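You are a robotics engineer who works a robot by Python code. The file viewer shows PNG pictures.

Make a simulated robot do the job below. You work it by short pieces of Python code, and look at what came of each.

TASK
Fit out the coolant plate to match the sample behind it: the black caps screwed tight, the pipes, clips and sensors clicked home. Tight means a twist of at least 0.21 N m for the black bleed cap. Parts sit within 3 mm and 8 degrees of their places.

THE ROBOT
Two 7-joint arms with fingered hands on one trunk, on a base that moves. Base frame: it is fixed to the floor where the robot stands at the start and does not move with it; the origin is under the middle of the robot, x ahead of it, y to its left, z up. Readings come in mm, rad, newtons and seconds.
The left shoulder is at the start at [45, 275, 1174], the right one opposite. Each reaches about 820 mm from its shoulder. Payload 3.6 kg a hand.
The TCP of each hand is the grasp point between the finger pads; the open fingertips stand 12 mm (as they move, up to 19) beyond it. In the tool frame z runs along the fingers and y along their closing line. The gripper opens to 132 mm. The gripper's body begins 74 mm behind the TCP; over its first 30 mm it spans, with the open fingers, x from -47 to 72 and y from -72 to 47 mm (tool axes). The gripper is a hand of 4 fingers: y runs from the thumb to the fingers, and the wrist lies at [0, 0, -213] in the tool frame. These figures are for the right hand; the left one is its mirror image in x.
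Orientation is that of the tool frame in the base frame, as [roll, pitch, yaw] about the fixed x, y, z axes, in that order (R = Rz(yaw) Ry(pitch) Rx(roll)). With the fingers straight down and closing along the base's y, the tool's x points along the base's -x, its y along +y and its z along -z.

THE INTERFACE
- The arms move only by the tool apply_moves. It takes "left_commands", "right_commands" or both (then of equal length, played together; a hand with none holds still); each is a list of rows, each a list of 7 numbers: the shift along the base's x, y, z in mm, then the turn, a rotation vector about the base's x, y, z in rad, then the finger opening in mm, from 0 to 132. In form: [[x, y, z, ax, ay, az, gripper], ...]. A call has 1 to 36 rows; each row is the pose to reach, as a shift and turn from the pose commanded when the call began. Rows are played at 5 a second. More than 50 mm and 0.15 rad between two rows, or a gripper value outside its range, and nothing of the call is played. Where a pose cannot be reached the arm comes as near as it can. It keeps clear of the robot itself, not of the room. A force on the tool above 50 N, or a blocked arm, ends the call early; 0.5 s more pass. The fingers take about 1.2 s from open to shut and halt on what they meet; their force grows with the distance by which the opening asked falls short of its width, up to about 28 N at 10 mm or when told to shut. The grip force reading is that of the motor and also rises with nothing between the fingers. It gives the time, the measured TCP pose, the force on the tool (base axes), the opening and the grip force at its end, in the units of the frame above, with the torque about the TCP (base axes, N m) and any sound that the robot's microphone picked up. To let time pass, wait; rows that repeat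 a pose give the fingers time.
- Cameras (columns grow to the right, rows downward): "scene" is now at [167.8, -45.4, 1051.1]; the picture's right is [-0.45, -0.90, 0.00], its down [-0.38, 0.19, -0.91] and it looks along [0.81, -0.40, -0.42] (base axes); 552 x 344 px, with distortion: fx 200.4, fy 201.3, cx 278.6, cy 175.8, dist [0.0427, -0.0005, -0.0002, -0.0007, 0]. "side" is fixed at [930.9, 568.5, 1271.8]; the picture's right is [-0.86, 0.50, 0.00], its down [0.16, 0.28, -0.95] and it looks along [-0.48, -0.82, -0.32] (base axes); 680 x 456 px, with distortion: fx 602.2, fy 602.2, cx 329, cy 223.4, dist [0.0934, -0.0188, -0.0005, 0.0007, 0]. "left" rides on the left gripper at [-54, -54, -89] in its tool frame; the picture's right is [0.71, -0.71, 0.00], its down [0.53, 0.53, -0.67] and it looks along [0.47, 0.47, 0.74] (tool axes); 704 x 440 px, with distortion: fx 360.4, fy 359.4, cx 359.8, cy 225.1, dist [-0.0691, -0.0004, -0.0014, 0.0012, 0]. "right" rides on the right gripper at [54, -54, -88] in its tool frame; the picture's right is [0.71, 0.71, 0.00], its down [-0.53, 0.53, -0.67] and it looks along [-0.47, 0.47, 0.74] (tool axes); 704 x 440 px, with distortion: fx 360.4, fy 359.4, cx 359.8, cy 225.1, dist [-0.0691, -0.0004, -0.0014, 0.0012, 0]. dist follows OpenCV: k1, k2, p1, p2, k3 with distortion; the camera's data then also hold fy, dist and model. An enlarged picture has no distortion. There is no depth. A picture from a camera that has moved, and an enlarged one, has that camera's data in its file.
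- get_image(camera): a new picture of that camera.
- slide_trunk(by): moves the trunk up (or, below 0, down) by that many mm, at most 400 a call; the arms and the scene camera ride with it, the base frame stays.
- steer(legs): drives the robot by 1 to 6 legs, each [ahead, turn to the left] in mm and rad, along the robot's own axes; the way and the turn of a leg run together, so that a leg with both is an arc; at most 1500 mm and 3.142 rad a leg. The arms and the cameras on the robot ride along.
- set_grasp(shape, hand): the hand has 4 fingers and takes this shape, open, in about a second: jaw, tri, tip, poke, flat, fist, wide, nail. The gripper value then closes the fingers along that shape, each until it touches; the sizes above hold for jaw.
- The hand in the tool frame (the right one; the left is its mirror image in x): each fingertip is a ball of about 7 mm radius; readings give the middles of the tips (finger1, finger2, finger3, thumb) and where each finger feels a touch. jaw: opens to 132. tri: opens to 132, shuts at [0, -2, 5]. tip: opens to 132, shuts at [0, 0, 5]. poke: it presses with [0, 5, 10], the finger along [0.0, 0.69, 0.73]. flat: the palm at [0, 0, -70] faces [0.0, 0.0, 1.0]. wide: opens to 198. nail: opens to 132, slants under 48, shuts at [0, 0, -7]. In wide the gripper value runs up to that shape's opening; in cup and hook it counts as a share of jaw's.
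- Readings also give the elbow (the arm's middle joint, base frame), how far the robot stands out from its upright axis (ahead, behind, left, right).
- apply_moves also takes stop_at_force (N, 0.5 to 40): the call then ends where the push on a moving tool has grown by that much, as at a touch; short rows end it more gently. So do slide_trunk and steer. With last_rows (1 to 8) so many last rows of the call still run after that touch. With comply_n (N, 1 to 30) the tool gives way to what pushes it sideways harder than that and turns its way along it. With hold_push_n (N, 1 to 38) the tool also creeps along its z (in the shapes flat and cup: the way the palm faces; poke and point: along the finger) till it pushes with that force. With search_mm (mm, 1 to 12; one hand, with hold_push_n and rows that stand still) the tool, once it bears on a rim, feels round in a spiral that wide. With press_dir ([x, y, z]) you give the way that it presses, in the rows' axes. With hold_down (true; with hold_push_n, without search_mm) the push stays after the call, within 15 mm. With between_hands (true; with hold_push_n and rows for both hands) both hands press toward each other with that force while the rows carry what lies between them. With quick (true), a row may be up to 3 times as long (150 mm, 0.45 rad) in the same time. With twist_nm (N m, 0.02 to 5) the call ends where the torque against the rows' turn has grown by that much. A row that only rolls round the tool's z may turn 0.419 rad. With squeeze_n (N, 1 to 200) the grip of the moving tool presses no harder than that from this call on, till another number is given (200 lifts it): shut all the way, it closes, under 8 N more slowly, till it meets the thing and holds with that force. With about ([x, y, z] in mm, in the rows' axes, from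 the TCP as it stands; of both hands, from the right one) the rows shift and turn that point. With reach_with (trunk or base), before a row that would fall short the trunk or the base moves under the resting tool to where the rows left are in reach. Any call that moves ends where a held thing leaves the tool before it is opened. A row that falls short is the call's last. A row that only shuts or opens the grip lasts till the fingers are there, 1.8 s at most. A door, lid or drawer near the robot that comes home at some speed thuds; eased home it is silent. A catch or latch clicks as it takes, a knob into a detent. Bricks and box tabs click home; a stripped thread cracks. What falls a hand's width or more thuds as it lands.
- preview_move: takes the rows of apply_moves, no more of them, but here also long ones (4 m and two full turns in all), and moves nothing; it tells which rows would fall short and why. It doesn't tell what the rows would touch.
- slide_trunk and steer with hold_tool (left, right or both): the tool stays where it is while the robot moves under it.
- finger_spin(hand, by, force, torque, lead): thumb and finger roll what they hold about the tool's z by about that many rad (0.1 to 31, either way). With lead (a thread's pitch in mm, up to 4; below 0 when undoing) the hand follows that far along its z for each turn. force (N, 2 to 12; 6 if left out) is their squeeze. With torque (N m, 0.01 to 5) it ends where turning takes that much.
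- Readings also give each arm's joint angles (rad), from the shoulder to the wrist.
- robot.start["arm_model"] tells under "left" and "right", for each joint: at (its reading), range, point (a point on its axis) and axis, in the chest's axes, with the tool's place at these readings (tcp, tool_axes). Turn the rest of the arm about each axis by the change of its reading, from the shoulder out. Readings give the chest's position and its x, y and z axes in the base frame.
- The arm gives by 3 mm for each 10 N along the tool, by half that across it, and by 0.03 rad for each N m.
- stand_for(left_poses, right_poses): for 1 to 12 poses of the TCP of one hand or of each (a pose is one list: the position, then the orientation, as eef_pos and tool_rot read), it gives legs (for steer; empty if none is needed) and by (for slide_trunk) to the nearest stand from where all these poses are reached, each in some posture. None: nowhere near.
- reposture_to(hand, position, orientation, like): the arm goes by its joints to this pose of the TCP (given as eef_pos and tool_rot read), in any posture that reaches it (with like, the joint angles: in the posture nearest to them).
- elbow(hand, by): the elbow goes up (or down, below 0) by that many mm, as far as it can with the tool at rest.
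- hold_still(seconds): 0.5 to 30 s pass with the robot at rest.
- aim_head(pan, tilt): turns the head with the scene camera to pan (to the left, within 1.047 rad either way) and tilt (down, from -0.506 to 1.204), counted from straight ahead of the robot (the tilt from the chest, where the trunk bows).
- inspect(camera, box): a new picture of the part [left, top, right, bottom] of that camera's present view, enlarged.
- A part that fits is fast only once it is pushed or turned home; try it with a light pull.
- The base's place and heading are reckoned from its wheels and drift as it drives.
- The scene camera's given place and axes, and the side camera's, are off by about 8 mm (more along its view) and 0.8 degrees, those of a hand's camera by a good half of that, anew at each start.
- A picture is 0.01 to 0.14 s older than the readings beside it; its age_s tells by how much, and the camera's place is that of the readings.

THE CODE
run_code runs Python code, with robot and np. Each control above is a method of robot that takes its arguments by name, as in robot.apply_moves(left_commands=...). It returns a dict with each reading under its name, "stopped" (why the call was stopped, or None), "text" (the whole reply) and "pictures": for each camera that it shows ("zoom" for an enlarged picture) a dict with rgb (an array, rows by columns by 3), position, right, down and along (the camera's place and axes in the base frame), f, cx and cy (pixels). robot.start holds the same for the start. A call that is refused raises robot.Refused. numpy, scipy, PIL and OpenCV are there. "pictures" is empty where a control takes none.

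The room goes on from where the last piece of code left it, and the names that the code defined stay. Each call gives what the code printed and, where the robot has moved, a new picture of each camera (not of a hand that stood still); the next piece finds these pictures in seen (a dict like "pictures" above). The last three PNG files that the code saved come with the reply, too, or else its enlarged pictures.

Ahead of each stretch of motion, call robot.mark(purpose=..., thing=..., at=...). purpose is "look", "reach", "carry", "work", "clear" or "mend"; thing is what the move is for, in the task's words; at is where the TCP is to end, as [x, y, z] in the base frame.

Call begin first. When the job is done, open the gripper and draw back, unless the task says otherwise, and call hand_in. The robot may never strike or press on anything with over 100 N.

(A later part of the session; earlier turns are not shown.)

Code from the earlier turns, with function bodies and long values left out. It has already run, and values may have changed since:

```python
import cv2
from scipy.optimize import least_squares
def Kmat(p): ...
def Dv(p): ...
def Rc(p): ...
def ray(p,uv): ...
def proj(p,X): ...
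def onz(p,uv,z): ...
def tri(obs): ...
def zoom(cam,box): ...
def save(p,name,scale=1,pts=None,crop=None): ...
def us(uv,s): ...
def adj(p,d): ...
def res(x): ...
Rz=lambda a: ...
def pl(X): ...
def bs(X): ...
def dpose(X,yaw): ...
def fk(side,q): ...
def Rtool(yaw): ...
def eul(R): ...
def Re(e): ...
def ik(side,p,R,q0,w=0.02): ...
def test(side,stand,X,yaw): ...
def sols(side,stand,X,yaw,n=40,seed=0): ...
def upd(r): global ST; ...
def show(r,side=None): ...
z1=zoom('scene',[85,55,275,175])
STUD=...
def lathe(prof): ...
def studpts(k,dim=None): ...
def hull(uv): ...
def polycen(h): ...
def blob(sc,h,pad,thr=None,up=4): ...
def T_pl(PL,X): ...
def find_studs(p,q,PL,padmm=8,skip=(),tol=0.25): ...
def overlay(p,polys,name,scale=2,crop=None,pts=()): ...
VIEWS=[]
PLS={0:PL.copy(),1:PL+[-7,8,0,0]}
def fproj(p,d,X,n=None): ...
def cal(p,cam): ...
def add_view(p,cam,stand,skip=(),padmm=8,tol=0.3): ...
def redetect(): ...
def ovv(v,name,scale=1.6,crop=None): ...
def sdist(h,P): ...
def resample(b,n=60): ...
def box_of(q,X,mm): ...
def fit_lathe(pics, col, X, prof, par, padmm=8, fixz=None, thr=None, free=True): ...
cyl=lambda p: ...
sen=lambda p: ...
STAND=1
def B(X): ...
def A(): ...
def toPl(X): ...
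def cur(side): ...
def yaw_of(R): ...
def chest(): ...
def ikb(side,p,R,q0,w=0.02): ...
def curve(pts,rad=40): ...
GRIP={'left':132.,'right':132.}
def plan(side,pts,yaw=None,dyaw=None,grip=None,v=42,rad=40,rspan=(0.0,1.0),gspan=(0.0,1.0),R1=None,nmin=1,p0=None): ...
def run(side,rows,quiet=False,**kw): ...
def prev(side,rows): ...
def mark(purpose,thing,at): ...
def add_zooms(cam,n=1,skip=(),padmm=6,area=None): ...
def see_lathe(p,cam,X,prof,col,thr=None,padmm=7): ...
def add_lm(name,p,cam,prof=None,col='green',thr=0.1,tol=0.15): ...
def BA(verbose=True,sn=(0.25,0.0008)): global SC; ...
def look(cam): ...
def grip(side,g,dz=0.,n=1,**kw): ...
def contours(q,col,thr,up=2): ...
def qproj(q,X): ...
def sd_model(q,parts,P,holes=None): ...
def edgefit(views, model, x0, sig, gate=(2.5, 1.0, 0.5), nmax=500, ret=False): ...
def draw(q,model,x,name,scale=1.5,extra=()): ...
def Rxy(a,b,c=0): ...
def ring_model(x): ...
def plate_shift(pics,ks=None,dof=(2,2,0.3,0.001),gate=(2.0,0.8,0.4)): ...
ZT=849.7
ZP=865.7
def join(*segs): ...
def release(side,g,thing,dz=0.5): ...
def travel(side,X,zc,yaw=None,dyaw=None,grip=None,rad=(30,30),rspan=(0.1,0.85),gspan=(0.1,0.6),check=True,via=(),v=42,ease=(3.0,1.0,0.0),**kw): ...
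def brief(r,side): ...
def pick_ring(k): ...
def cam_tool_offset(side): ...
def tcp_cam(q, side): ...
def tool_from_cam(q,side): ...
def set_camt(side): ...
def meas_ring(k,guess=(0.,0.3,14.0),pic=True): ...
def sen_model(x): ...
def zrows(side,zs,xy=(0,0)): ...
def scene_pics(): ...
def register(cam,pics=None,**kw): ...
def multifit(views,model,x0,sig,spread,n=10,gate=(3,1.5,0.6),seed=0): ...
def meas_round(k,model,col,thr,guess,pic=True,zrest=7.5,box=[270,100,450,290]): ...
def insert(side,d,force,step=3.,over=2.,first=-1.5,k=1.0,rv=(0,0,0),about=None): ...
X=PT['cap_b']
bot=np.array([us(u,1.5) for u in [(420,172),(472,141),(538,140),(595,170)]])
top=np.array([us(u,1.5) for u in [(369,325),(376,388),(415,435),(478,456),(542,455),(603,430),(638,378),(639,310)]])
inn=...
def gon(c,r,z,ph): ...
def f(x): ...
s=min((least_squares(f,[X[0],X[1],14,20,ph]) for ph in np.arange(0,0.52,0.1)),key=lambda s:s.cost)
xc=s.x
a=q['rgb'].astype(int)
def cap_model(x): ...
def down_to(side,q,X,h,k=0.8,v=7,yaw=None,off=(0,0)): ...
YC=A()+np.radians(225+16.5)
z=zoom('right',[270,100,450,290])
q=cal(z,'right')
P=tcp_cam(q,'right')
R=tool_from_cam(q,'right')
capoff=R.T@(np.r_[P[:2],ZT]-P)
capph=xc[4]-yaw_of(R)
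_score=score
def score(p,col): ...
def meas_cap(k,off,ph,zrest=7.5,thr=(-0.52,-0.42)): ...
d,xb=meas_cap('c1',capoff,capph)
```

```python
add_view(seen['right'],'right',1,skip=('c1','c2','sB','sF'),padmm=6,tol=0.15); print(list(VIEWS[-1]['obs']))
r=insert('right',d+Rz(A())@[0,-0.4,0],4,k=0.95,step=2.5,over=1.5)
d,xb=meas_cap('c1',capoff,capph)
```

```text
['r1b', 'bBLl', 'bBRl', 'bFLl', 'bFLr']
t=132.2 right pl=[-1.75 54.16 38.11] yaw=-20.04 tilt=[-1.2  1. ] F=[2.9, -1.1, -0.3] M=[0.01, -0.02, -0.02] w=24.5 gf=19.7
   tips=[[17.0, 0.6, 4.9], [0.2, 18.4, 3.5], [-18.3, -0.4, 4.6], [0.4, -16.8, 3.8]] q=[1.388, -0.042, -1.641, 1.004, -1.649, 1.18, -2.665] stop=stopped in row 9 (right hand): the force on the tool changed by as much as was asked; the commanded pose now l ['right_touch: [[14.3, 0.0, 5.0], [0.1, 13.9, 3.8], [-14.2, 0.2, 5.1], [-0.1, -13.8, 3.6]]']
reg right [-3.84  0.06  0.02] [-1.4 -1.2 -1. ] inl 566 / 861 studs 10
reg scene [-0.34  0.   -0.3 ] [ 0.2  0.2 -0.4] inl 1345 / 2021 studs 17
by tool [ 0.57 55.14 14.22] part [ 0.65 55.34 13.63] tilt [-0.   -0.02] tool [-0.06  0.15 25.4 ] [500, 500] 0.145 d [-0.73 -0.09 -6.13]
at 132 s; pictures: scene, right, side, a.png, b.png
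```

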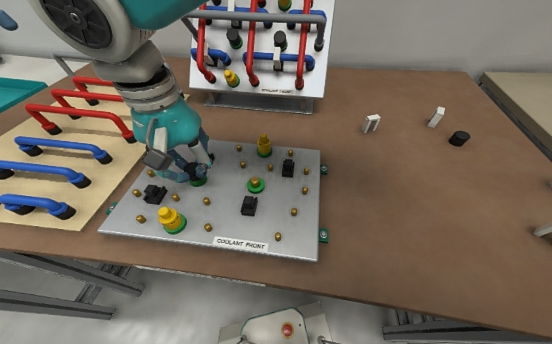

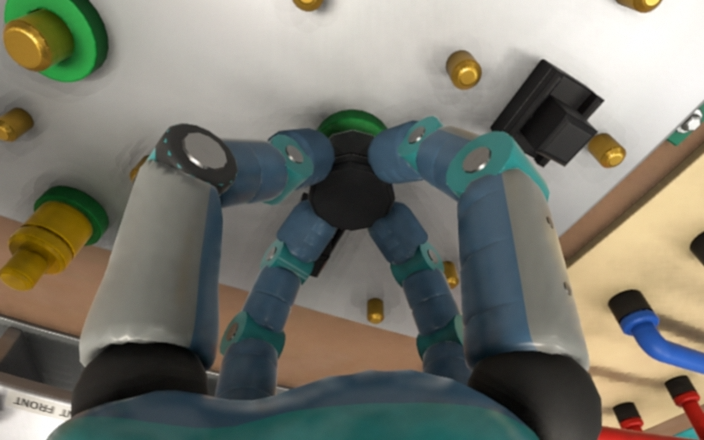

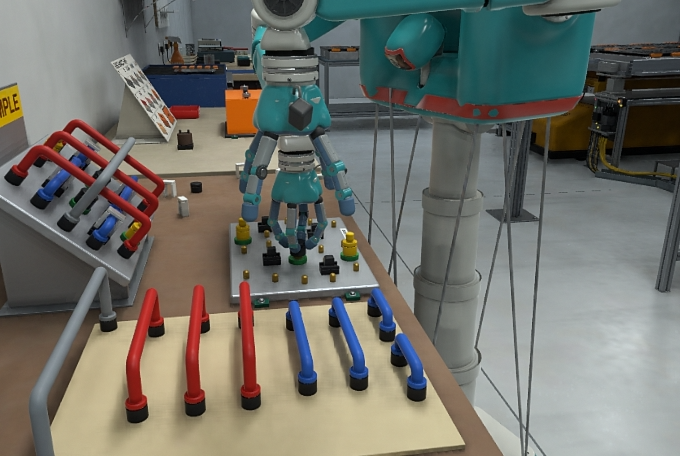

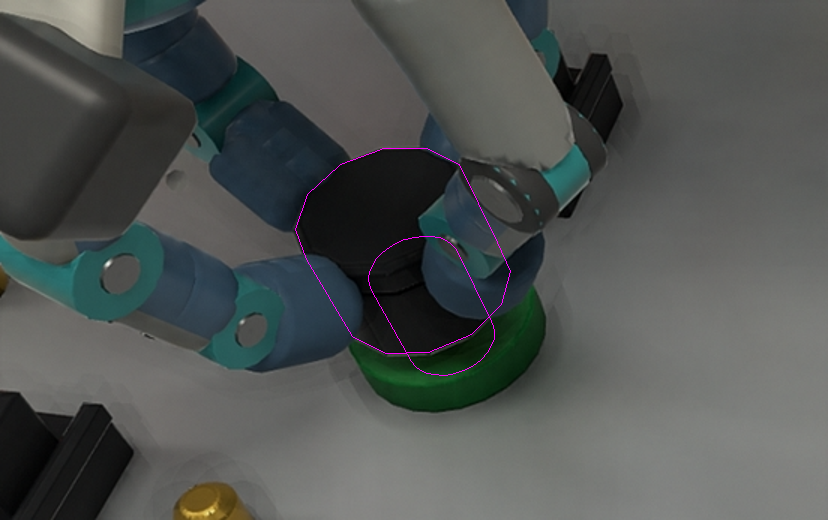

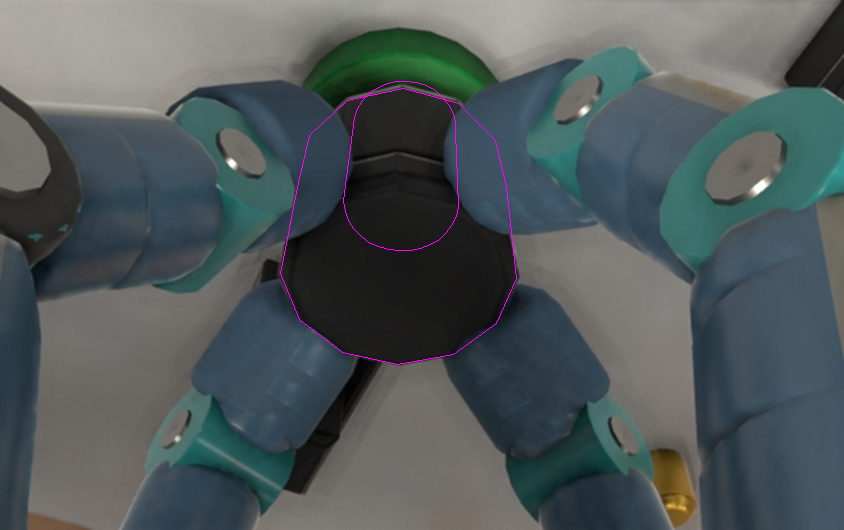

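```python
r=run('right',zrows('right',[0,-1,-2,-3,-4,-5,-6,-7.5],xy=(0.8,-0.3)),stop_at_force=5)
d,xb=meas_cap('c1',capoff,capph)
```

```text
t=133.8 right pl=[-1.79 54.25 38.01] yaw=-20.04 tilt=[-1.2  1. ] F=[3.6, -1.0, 1.0] M=[-0.02, 0.02, -0.02] w=24.4 gf=20.1
   tips=[[17.0, 0.6, 4.9], [0.2, 18.4, 3.5], [-18.3, -0.4, 4.6], [0.4, -16.8, 3.8]] q=[1.386, -0.042, -1.641, 1.002, -1.649, 1.18, -2.667] stop=stopped in row 5 (right hand): the force on the tool changed by as much as was asked; the commanded pose now l ['right_touch: [[14.3, 0.2, 5.4], [0.3, 13.9, 4.3], [-14.1, -0.3, 4.8], [0.2, -14.7, 4.8]]']
reg right [-3.89  0.04 -0.04] [-1.2 -1.8 -0.9] inl 565 / 862 studs 10
reg scene [-0.25 -0.08 -0.19] [ 0.3  0.5 -0.1] inl 1381 / 2021 studs 17
by tool [ 0.52 55.22 14.14] part [ 0.66 55.41 13.64] tilt [-0.01 -0.01] tool [-0.13  0.16 25.32] [500, 500] 0.15 d [-0.77 -0.14 -6.14]
at 134 s; pictures: scene, side, a.png, b.png
```

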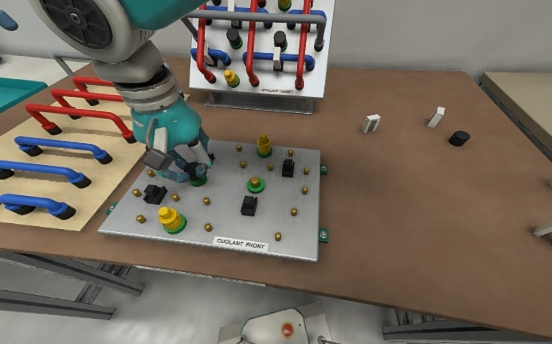

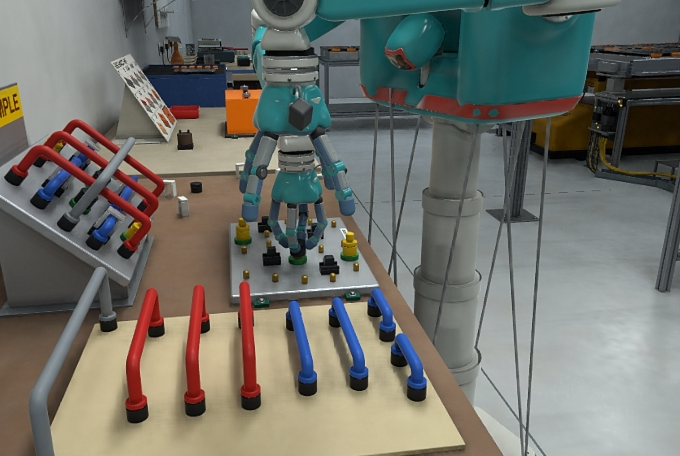

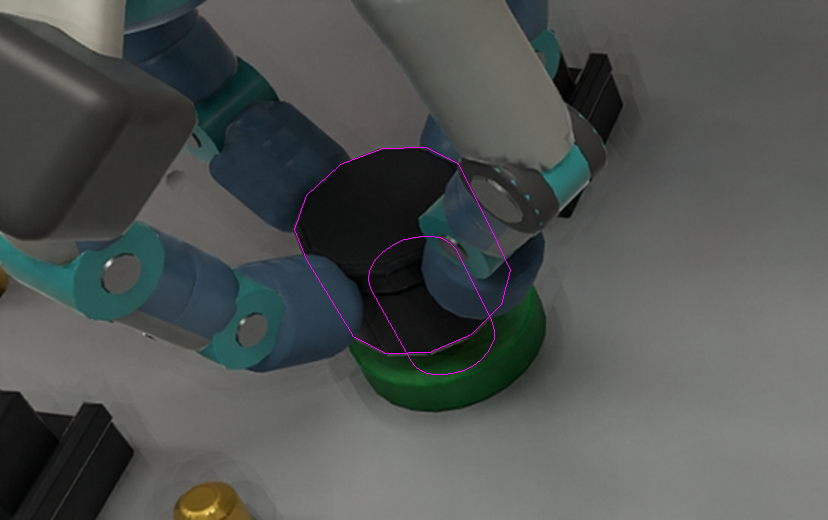

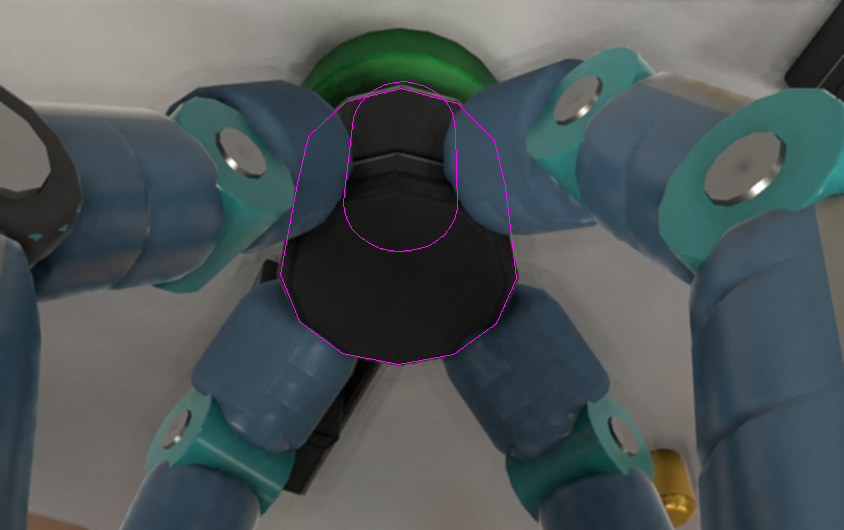

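```python
def turn(side,total,step,twist,push=3.,xy=(0,0),dz=0.,quiet=False):
    n=int(np.ceil(abs(total)/step)); rows=[[float(xy[0]*min(1,i/2)),float(xy[1]*min(1,i/2)),float(dz*i/n),0,0,float(total*i/n),GRIP[side]] for i in range(1,n+1)]
    kw=dict(hold_push_n=push) if push else {}
    return run(side,rows,twist_nm=twist,quiet=quiet,**kw)
mark('work','black cap',B([0,55,33]))
r=turn('right',-2.4,0.2,0.12,xy=(0.8,-0.3))
d,xb=meas_cap('c1',capoff,capph)
```

```text
t=136.7 right pl=[-0.99 55.53 36.81] yaw=-157.26 tilt=[ 6.7 -4.8] F=[3.8, 2.1, 3.2] M=[0.03, -0.01, 0.04] w=24.7 gf=20.2
   tips=[[17.0, 0.6, 4.9], [0.2, 18.4, 3.5], [-18.3, -0.4, 4.6], [0.4, -16.8, 3.8]] q=[1.354, -0.035, -1.597, 1.012, -1.707, 1.201, -0.269] stop=None ['right_touch: [[14.9, -0.1, 5.3], [0.3, 13.8, 3.9], [-14.3, 0.7, 5.2], [0.3, -13.7, 4.6]]']
reg right [-0.5   2.33 -0.67] [0.7 3.  0.1] inl 402 / 649 studs 7
reg scene [-0.23 -0.01 -0.18] [-0.1  0.4 -0.2] inl 1400 / 2047 studs 18
by tool [-0.71 54.44 13.14] part [-0.07 55.12 13.73] tilt [0.01 0.  ] tool [ 0.79 -0.45 24.23] [500, 349] 0.124 d [ 0.02 -0.13 -6.23]
at 137 s; pictures: scene, right, side, a.png, b.png
```

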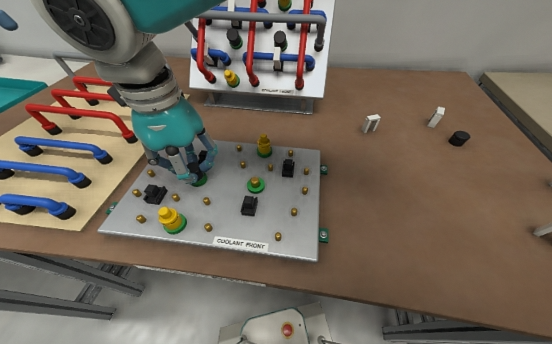

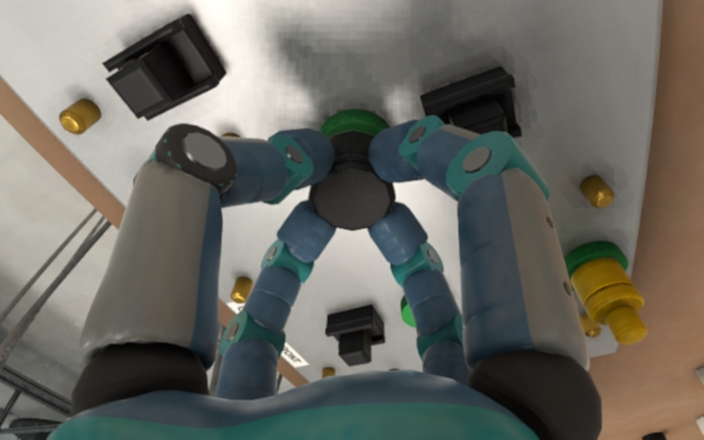

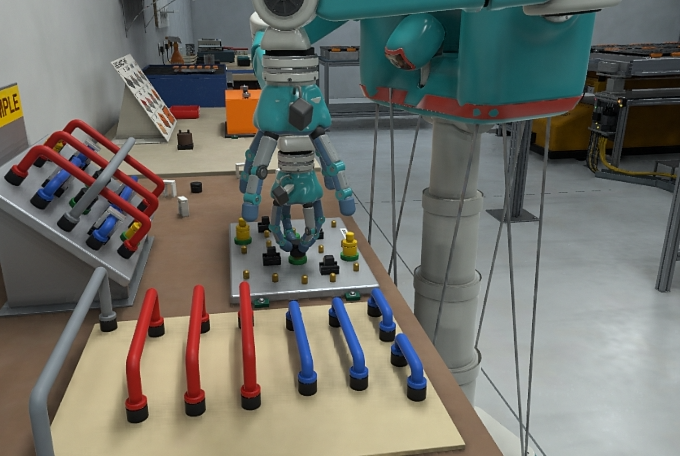

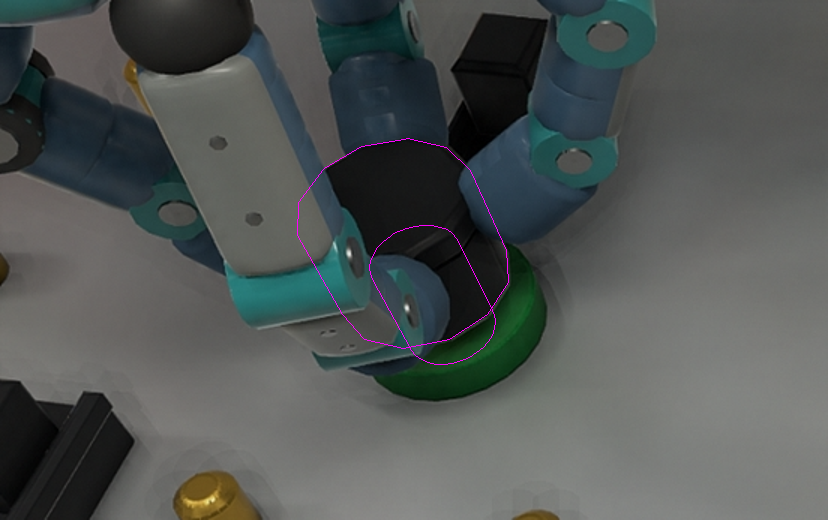

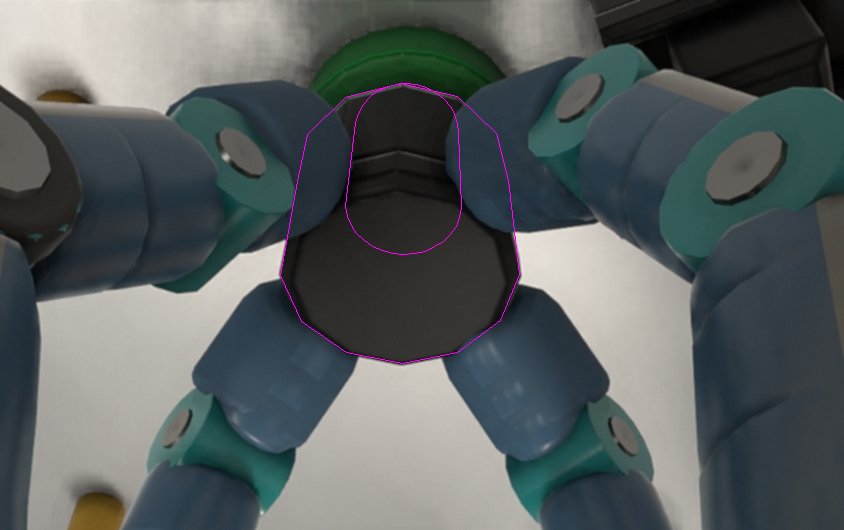

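```python
r=turn('right',-3.1,0.2,0.14,xy=(0.8,0.4))
d,xb=meas_cap('c1',capoff,capph)
```

```text
t=140.4 right pl=[-1.18 54.06 34.91] yaw=24.66 tilt=[-4.9  4.7] F=[1.1, -1.3, 2.5] M=[-0.01, 0.0, 0.07] w=24.8 gf=20.0
   tips=[[17.0, 0.6, 4.9], [0.2, 18.4, 3.5], [-18.3, -0.4, 4.6], [0.4, -16.8, 3.8]] q=[1.274, -0.052, -1.47, 0.984, -1.838, 1.299, 2.803] stop=None ['right_touch: [[13.9, -0.5, 4.7], [-0.4, 14.2, 3.7], [-14.2, 0.1, 5.1], [-0.7, -13.5, 4.1]]']
reg right [-1.82 -0.93 -0.66] [ 1.5 -0.3  0.6] inl 539 / 720 studs 7
reg scene [-0.43  0.25 -0.27] [-0.5 -0.1 -0.7] inl 1442 / 2107 studs 18
by tool [ 0.36 55.52 12.03] part [ 0.41 55.5  12.  ] tilt [ 0.02 -0.  ] tool [-0.09 -0.1  24.84] [500, 320] 0.095 d [-0.56 -0.32 -4.5 ]
at 140 s; pictures: scene, right, side, a.png, b.png
```

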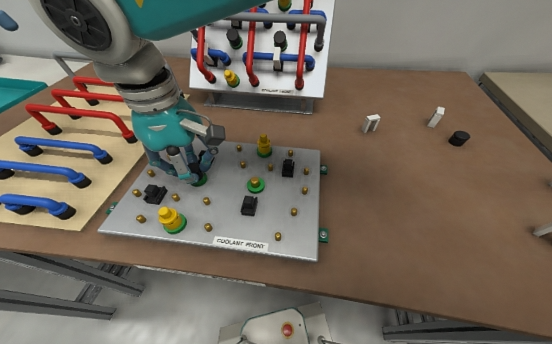

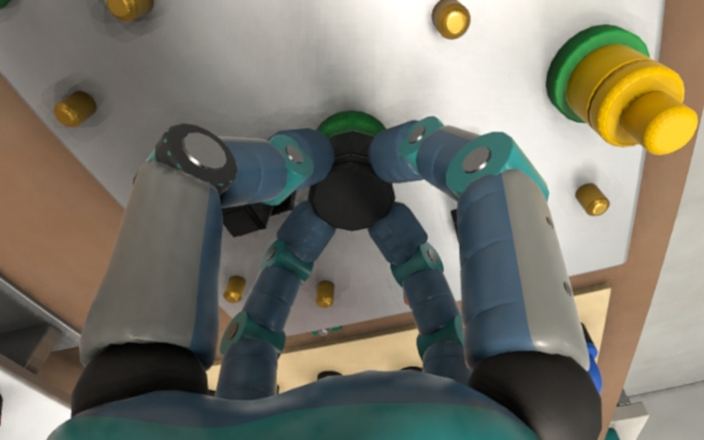

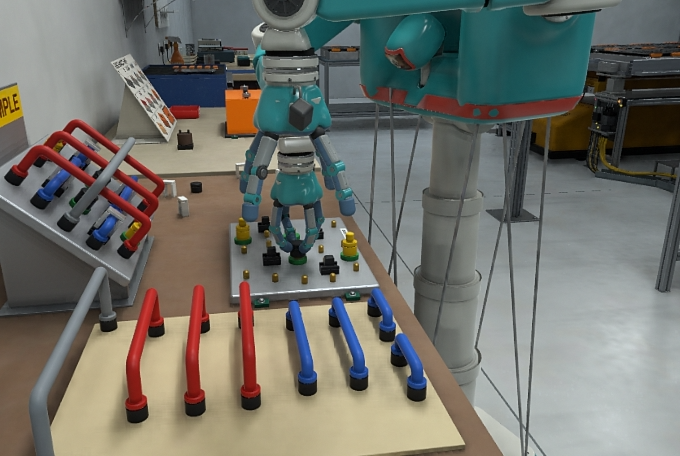

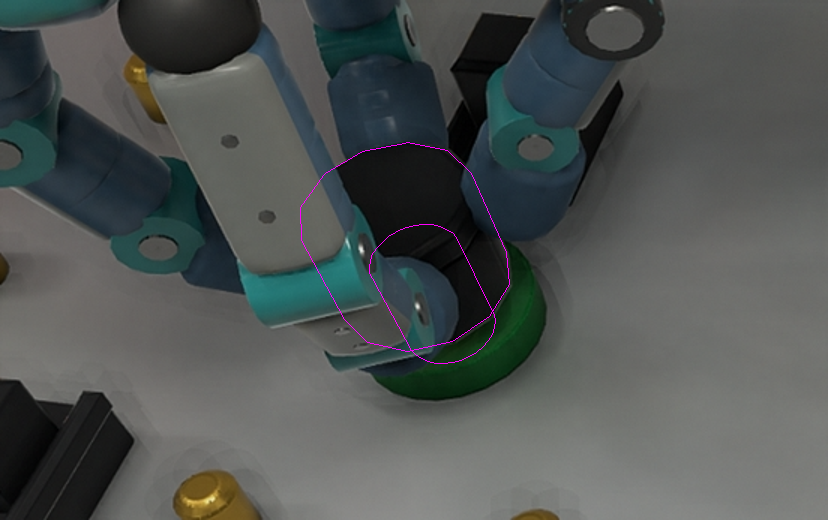

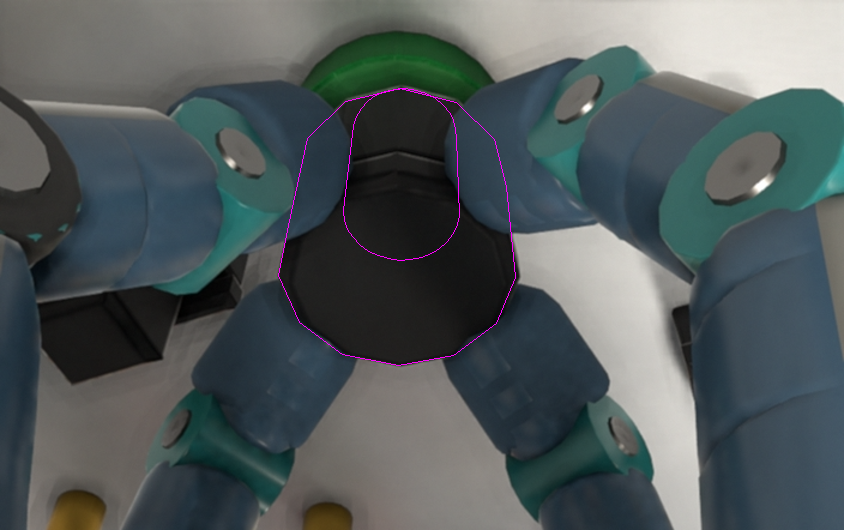

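```python
qa=cal(z1,'scene')
# sample: tops of parts and feet in the enlarged head picture (scale 2)
pts={'r1f':((-90,110,0),(280,545)),'r2f':((-90,0,0),(586,533)),'r3f':((-90,-110,0),(874,522)),'bFRr':((-45,-130,0),(924,426)),'gr':((0,-145,0),(955,337)),'bBRl':((45,-75,0),(789,259)),'bBLr':((45,-20,0),(660,260)),'bBLl':((45,130,0),(290,268)),'bFLr':((-45,75,0),(400,443))}
O=np.array([v[0] for v in pts.values()],float); U=np.array([us(v[1],2) for v in pts.values()])
ok,rv,tv=cv2.solvePnP(O,U,Kmat(qa),np.zeros(5),flags=cv2.SOLVEPNP_IPPE); rv,tv=cv2.solvePnPRefineLM(O,U,Kmat(qa),np.zeros(5),rv,tv)
pj=lambda W:cv2.projectPoints(np.array(W,float),rv,tv,Kmat(qa),np.zeros(5))[0][:,0]
print(np.abs(pj(O)-U).max())
Rs=Rc(qa).T@cv2.Rodrigues(rv)[0]; ts=Rc(qa).T@tv[:,0]+qa['position']; print(Rz(-A())@Rs,toPl(ts))
def height(xy,uv):
    zs=np.arange(0,100,0.1); e=np.linalg.norm(pj([[xy[0],xy[1],z_] for z_ in zs])-us(uv,2),axis=1); return round(zs[e.argmin()],1),round(e.min(),1)
print('cap1',height((0,55),(435,303)),'cap2',height((0,-55),(726,295)),'sensorF',height((-90,55),(379,472)),'sensorB',height((90,-55),(724,100)),'clipFR',height((-45,-55),(710,353)))
polys=[]
for xy,h in (((0,55),29.5),((0,-55),29.5)):
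    polys+=[(pj(lathe([(14,h)])+[*xy,0]),(255,0,255)),(pj(lathe([(16,0)])+[*xy,0]),(255,255,0))]
for v in O: polys.append((pj(lathe([(11,0)])+v),(255,255,0)))
overlay(qa,polys,'a.png',2.4)
```

```text
1.3140930312405885
[[ 0.74  0.   -0.67]
 [-0.    1.    0.  ]
 [ 0.67  0.    0.74]] [338.83   0.27 114.32]
cap1 (np.float64(27.0), np.float64(0.2)) cap2 (np.float64(27.9), np.float64(1.0)) sensorF (np.float64(44.1), np.float64(0.9)) sensorB (np.float64(42.9), np.float64(0.1)) clipFR (np.float64(47.5), np.float64(1.5))
at 140 s; pictures: a.png
```

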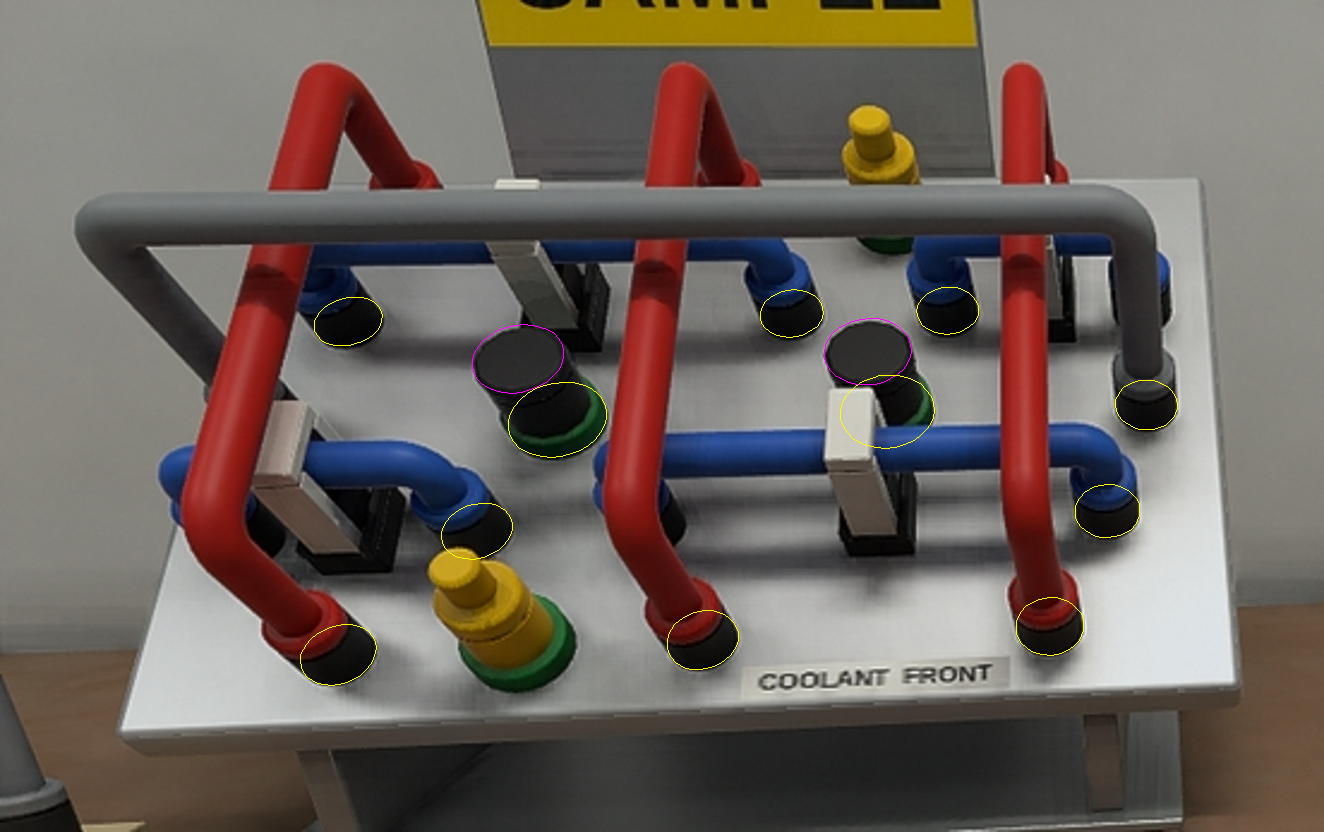

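```python
def rewind(side,total,g=37.,dz=2.,xy=(0,0)):
    n=int(np.ceil(total/0.4)); x_,y_=map(float,xy)
    run(side,[[0,0,0,0,0,0,g]],quiet=True)
    rows=[[x_*i/n,y_*i/n,float(dz*min(1,i/2,(n-i)/2)+0.5*min(1,i/2)),0,0,float(total*i/n),g] for i in range(1,n+1)]; rows.append(rows[-1])
    t=robot.preview_move(**{side+'_commands':rows})['text'].split('\n')[0]
    if 'every row' not in t: raise RuntimeError(t)
    return run(side,rows)
r=rewind('right',5.7)
fr=register('right'); q=fr(zoom('right',[270,100,450,290])); P=tcp_cam(q,'right'); print(toPl(P))
draw(q,cap_model,np.r_[B([0,55,12]),0,0,xb[5]],'a.png')
```

```text
t=144.9 right pl=[-0.18 53.7  35.21] yaw=-8.64 tilt=[0.5 2. ] F=[-0.7, -0.5, -1.1] M=[-0.01, 0.02, -0.01] w=37.8 gf=0.2
   tips=[[25.1, 0.7, 5.1], [0.4, 25.0, 5.7], [-25.0, -0.1, 4.7], [0.8, -24.7, 5.0]] q=[1.4, -0.049, -1.67, 0.988, -1.616, 1.157, -2.876] stop=None []
reg right [-2.91 -0.29  1.01] [-1.5  1.4  1.3] inl 307 / 497 studs 7
[ 1.38 55.87 36.98]
at 145 s; pictures: scene, right, side, a.png
```

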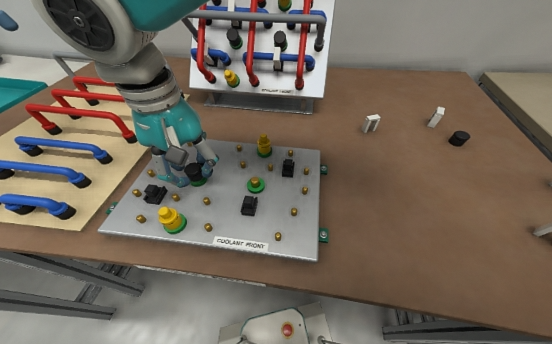

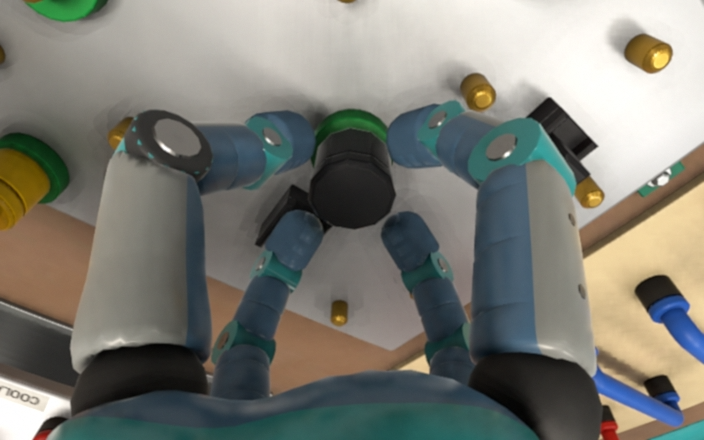

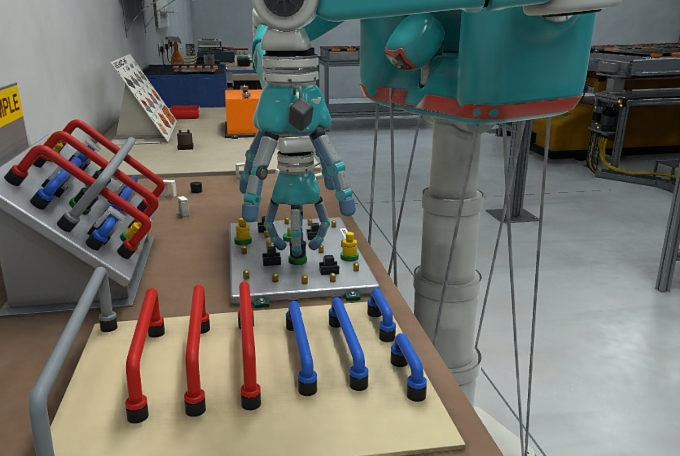

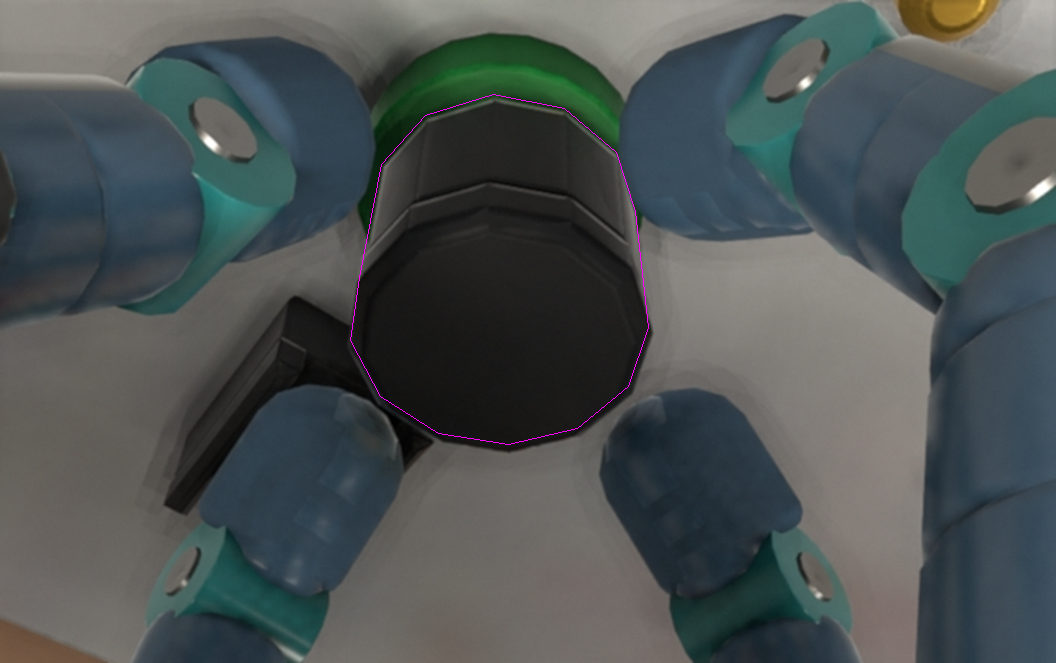

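```python
sh=Rz(A())@[-0.6,-0.4,0]
r=run('right',[[float(sh[0]),float(sh[1]),-0.3,0,0,0,0.]]*2,squeeze_n=20)
r=turn('right',-5.75,0.25,0.14)
d,xb=meas_cap('c1',capoff,capph-0.06)
```

```text
t=146.3 right pl=[-1.09 53.56 35.11] yaw=-8.64 tilt=[0.5 2. ] F=[-0.6, 0.0, 0.5] M=[0.05, -0.04, 0.03] w=22.7 gf=19.3
   tips=[[16.5, 0.5, 4.3], [0.5, 17.9, 4.8], [-18.5, -0.2, 4.9], [-0.1, -17.4, 5.3]] q=[1.398, -0.045, -1.672, 0.998, -1.618, 1.155, -2.869] stop=None ['right_touch: [[15.0, -0.3, 5.0], [0.2, 15.0, 5.1], [-14.4, -0.3, 5.3], [0.2, -13.4, 4.6]]']
t=151.4 right pl=[-1.28 53.49 31.71] yaw=22.03 tilt=[-4.6  1.9] F=[-0.2, -0.2, 2.5] M=[-0.01, -0.03, 0.01] w=23.2 gf=20.2
   tips=[[16.5, 0.5, 4.3], [0.5, 17.9, 4.8], [-18.5, -0.2, 4.9], [-0.1, -17.4, 5.3]] q=[1.321, -0.051, -1.559, 0.983, -1.751, 1.236, 2.866] stop=None ['right_touch: [[13.8, 0.1, 5.2], [-0.5, 15.0, 5.3], [-14.1, -0.6, 5.2], [-0.2, -13.7, 5.2]]']
reg right [-1.28 -0.55 -0.69] [ 1.  -0.8  1.4] inl 526 / 714 studs 7
reg scene [-0.51  0.08 -0.33] [-0.2 -0.4 -0.5] inl 1392 / 2060 studs 18
by tool [ 0.46 55.16  8.8 ] part [ 0.49 55.65  9.95] tilt [ 0. -0.] tool [-0.27  0.37 23.66] [500, 334] 0.099 d [-0.69 -0.43 -2.45]
at 151 s; pictures: scene, right, side, a.png, b.png
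```

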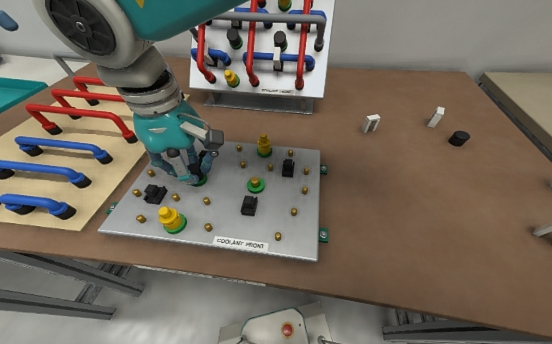

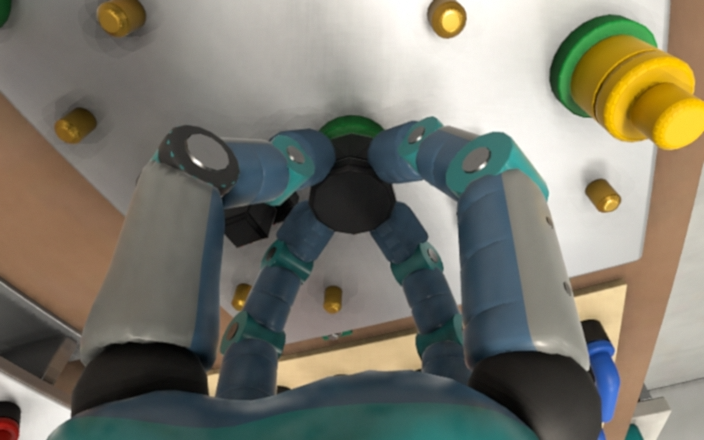

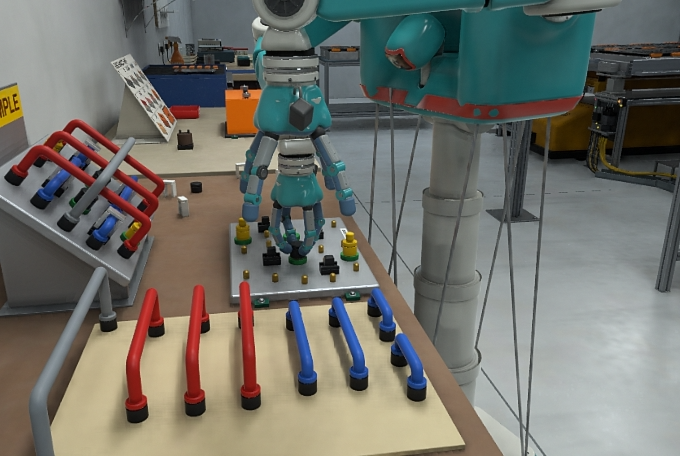

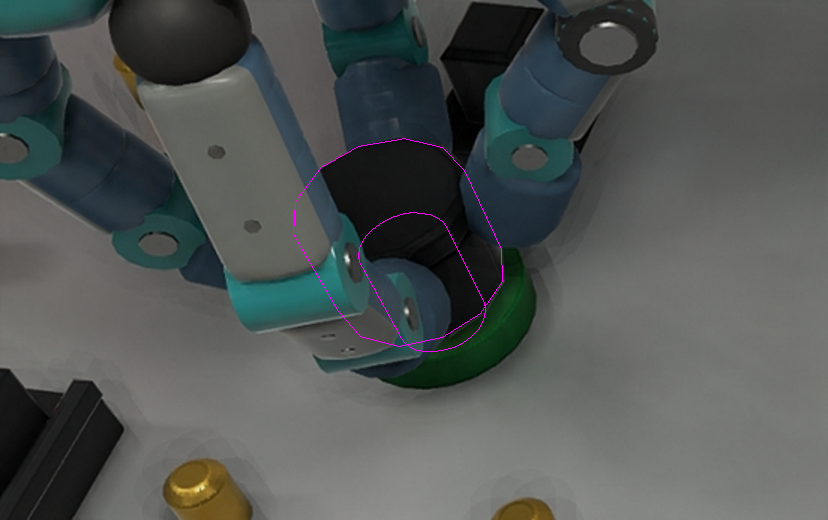

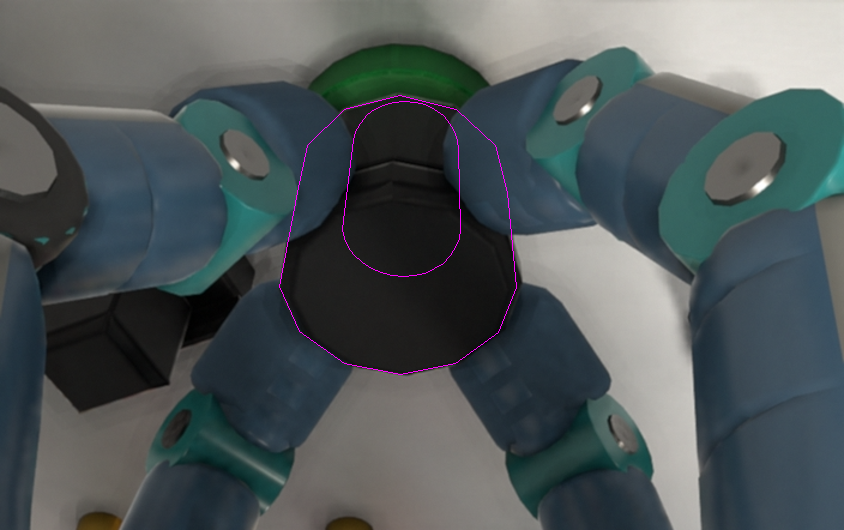

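```python
r=rewind('right',5.76,dz=3)
fr=register('right'); q=fr(zoom('right',[270,100,450,290])); P=tcp_cam(q,'right'); pp=toPl(P); print(pp)
sh=Rz(A())@[np.clip(0.6-pp[0],-1.5,1.5),np.clip(0.4-(pp[1]-55),-1.5,1.5),0]
r=run('right',[[float(sh[0]),float(sh[1]),float(np.clip(35.0-pp[2],-1.5,1.5)),0,0,0,0.]]*2,squeeze_n=20)
r=turn('right',-3.6,0.22,0.14)
d,xb=meas_cap('c1',capoff,capph-0.06)
```

```text
t=156.3 right pl=[-1.41 52.15 32.21] yaw=-7.84 tilt=[-2.1  5.7] F=[0.1, -0.1, 0.1] M=[0.02, -0.04, 0.04] w=36.9 gf=0.1
   tips=[[25.6, 0.3, 4.5], [-0.2, 24.8, 4.6], [-25.4, 0.2, 5.1], [-0.5, -24.9, 4.9]] q=[1.401, -0.052, -1.689, 0.984, -1.599, 1.143, -2.89] stop=None []
reg right [-2.69 -0.14 -0.82] [-2.5  1.8  0.2] inl 360 / 617 studs 9
[ 0.29 54.39 32.79]
t=157.1 right pl=[-1.75 55.55 33.31] yaw=-7.84 tilt=[1.4 3.8] F=[0.7, 0.7, 1.0] M=[0.01, -0.02, -0.02] w=22.6 gf=13.8
   tips=[[18.9, 0.9, 5.7], [-0.8, 18.8, 7.4], [-20.1, 0.4, 5.5], [-0.5, -21.5, 5.5]] q=[1.405, -0.056, -1.686, 0.977, -1.595, 1.147, -2.892] stop=None ['right_touch: [[14.1, -0.7, 6.2], [0.6, 13.3, 7.0], [-14.4, -0.2, 5.7], [-0.2, -15.4, 5.8]]']
t=160.9 right pl=[-0.59 53.65 31.01] yaw=145.50 tilt=[ 3.9 -0.4] F=[-1.2, -3.9, 4.0] M=[-0.02, 0.03, 0.02] w=24.8 gf=20.1
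   tips=[[17.1, 0.1, 3.9], [0.1, 17.8, 5.1], [-17.4, -0.6, 4.6], [-0.1, -18.2, 3.9]] q=[1.384, -0.052, -1.665, 0.983, -1.634, 1.155, 0.719] stop=None ['right_touch: [[13.1, 0.4, 4.7], [0.8, 13.4, 4.4], [-14.2, 0.0, 4.8], [-0.1, -15.3, 3.4]]']
reg right [-1.16 -0.03 -1.04] [ 0.6  0.9 -3.9] inl 459 / 723 studs 9
reg scene [-0.49 -0.37 -0.36] [ 1.  -0.3  0.5] inl 1493 / 2133 studs 18
by tool [-1.28 54.52  7.31] part [-1.12 54.79  8.47] tilt [ 0.01 -0.  ] tool [-0.08 -0.37 23.65] [500, 75] 0.221 d [ 1.13 -0.21 -0.97]
at 161 s; pictures: scene, right, side, a.png, b.png
```

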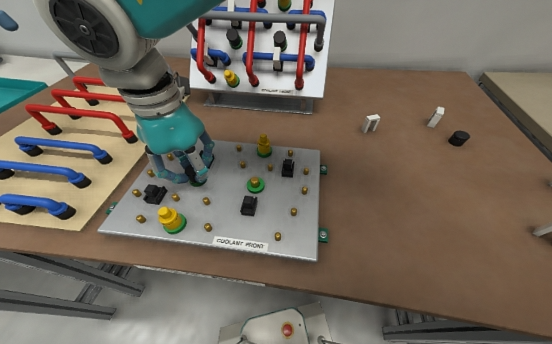

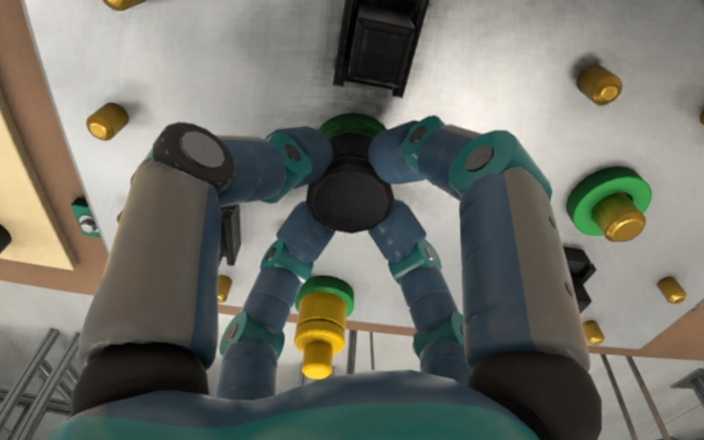

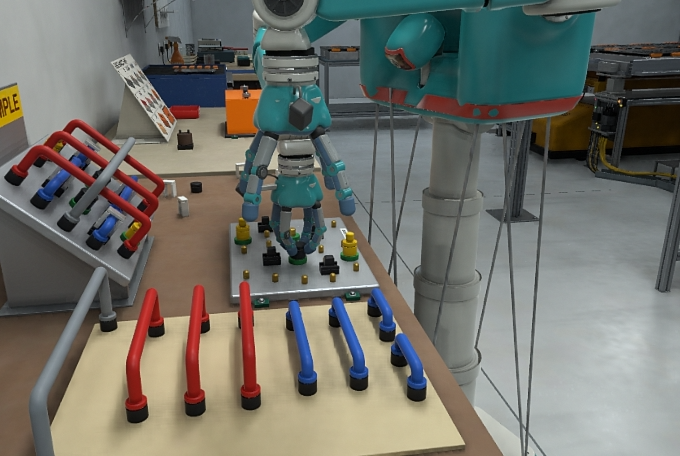

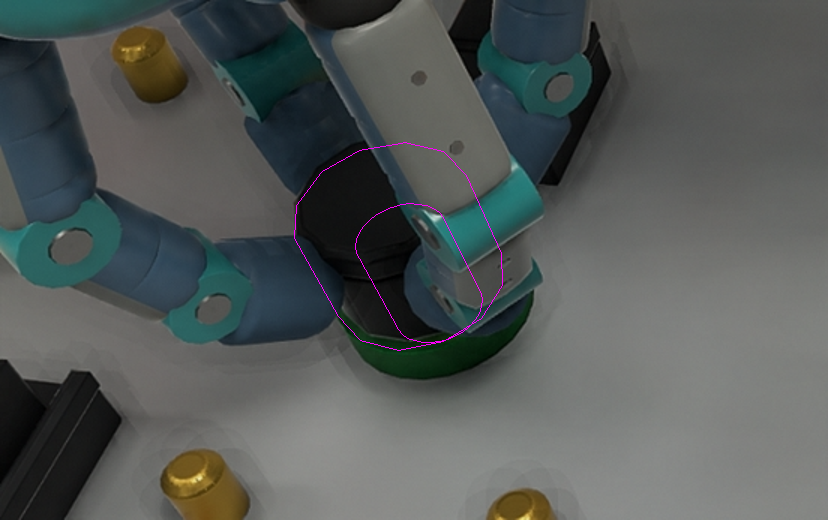

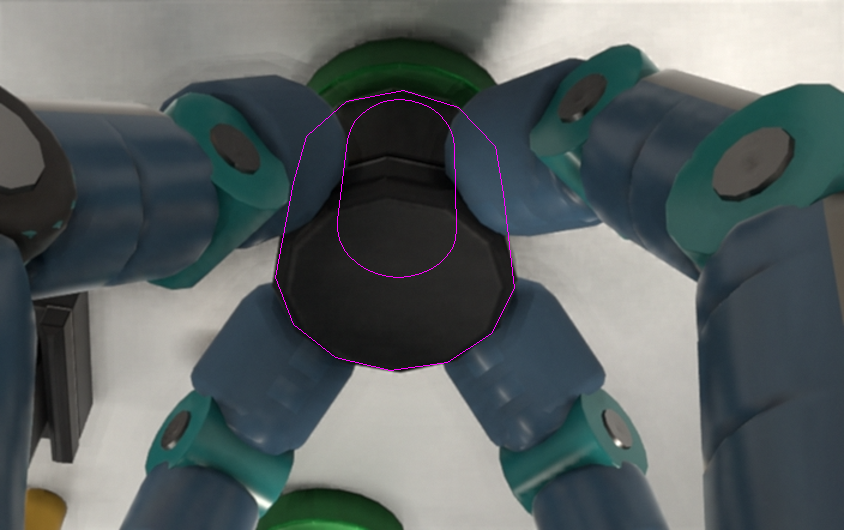

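```python
r=turn('right',-2.2,0.1,0.24,xy=(-0.3,-1.0)); print(r['stopped'])
```

```text
t=165.8 right pl=[-2.65 55.1  29.51] yaw=19.72 tilt=[1.7 3. ] F=[-1.5, 4.0, 1.6] M=[0.0, -0.02, -0.01] w=24.8 gf=19.7
   tips=[[17.1, 0.1, 3.9], [0.1, 17.8, 5.1], [-17.4, -0.6, 4.6], [-0.1, -18.2, 3.9]] q=[1.358, -0.052, -1.625, 0.977, -1.677, 1.182, 2.906] stop=None ['right_touch: [[13.8, 0.1, 5.2], [0.7, 13.0, 5.2], [-14.3, -0.2, 5.2], [-0.1, -15.5, 5.2]]']
None
at 166 s; pictures: scene, right, side
```

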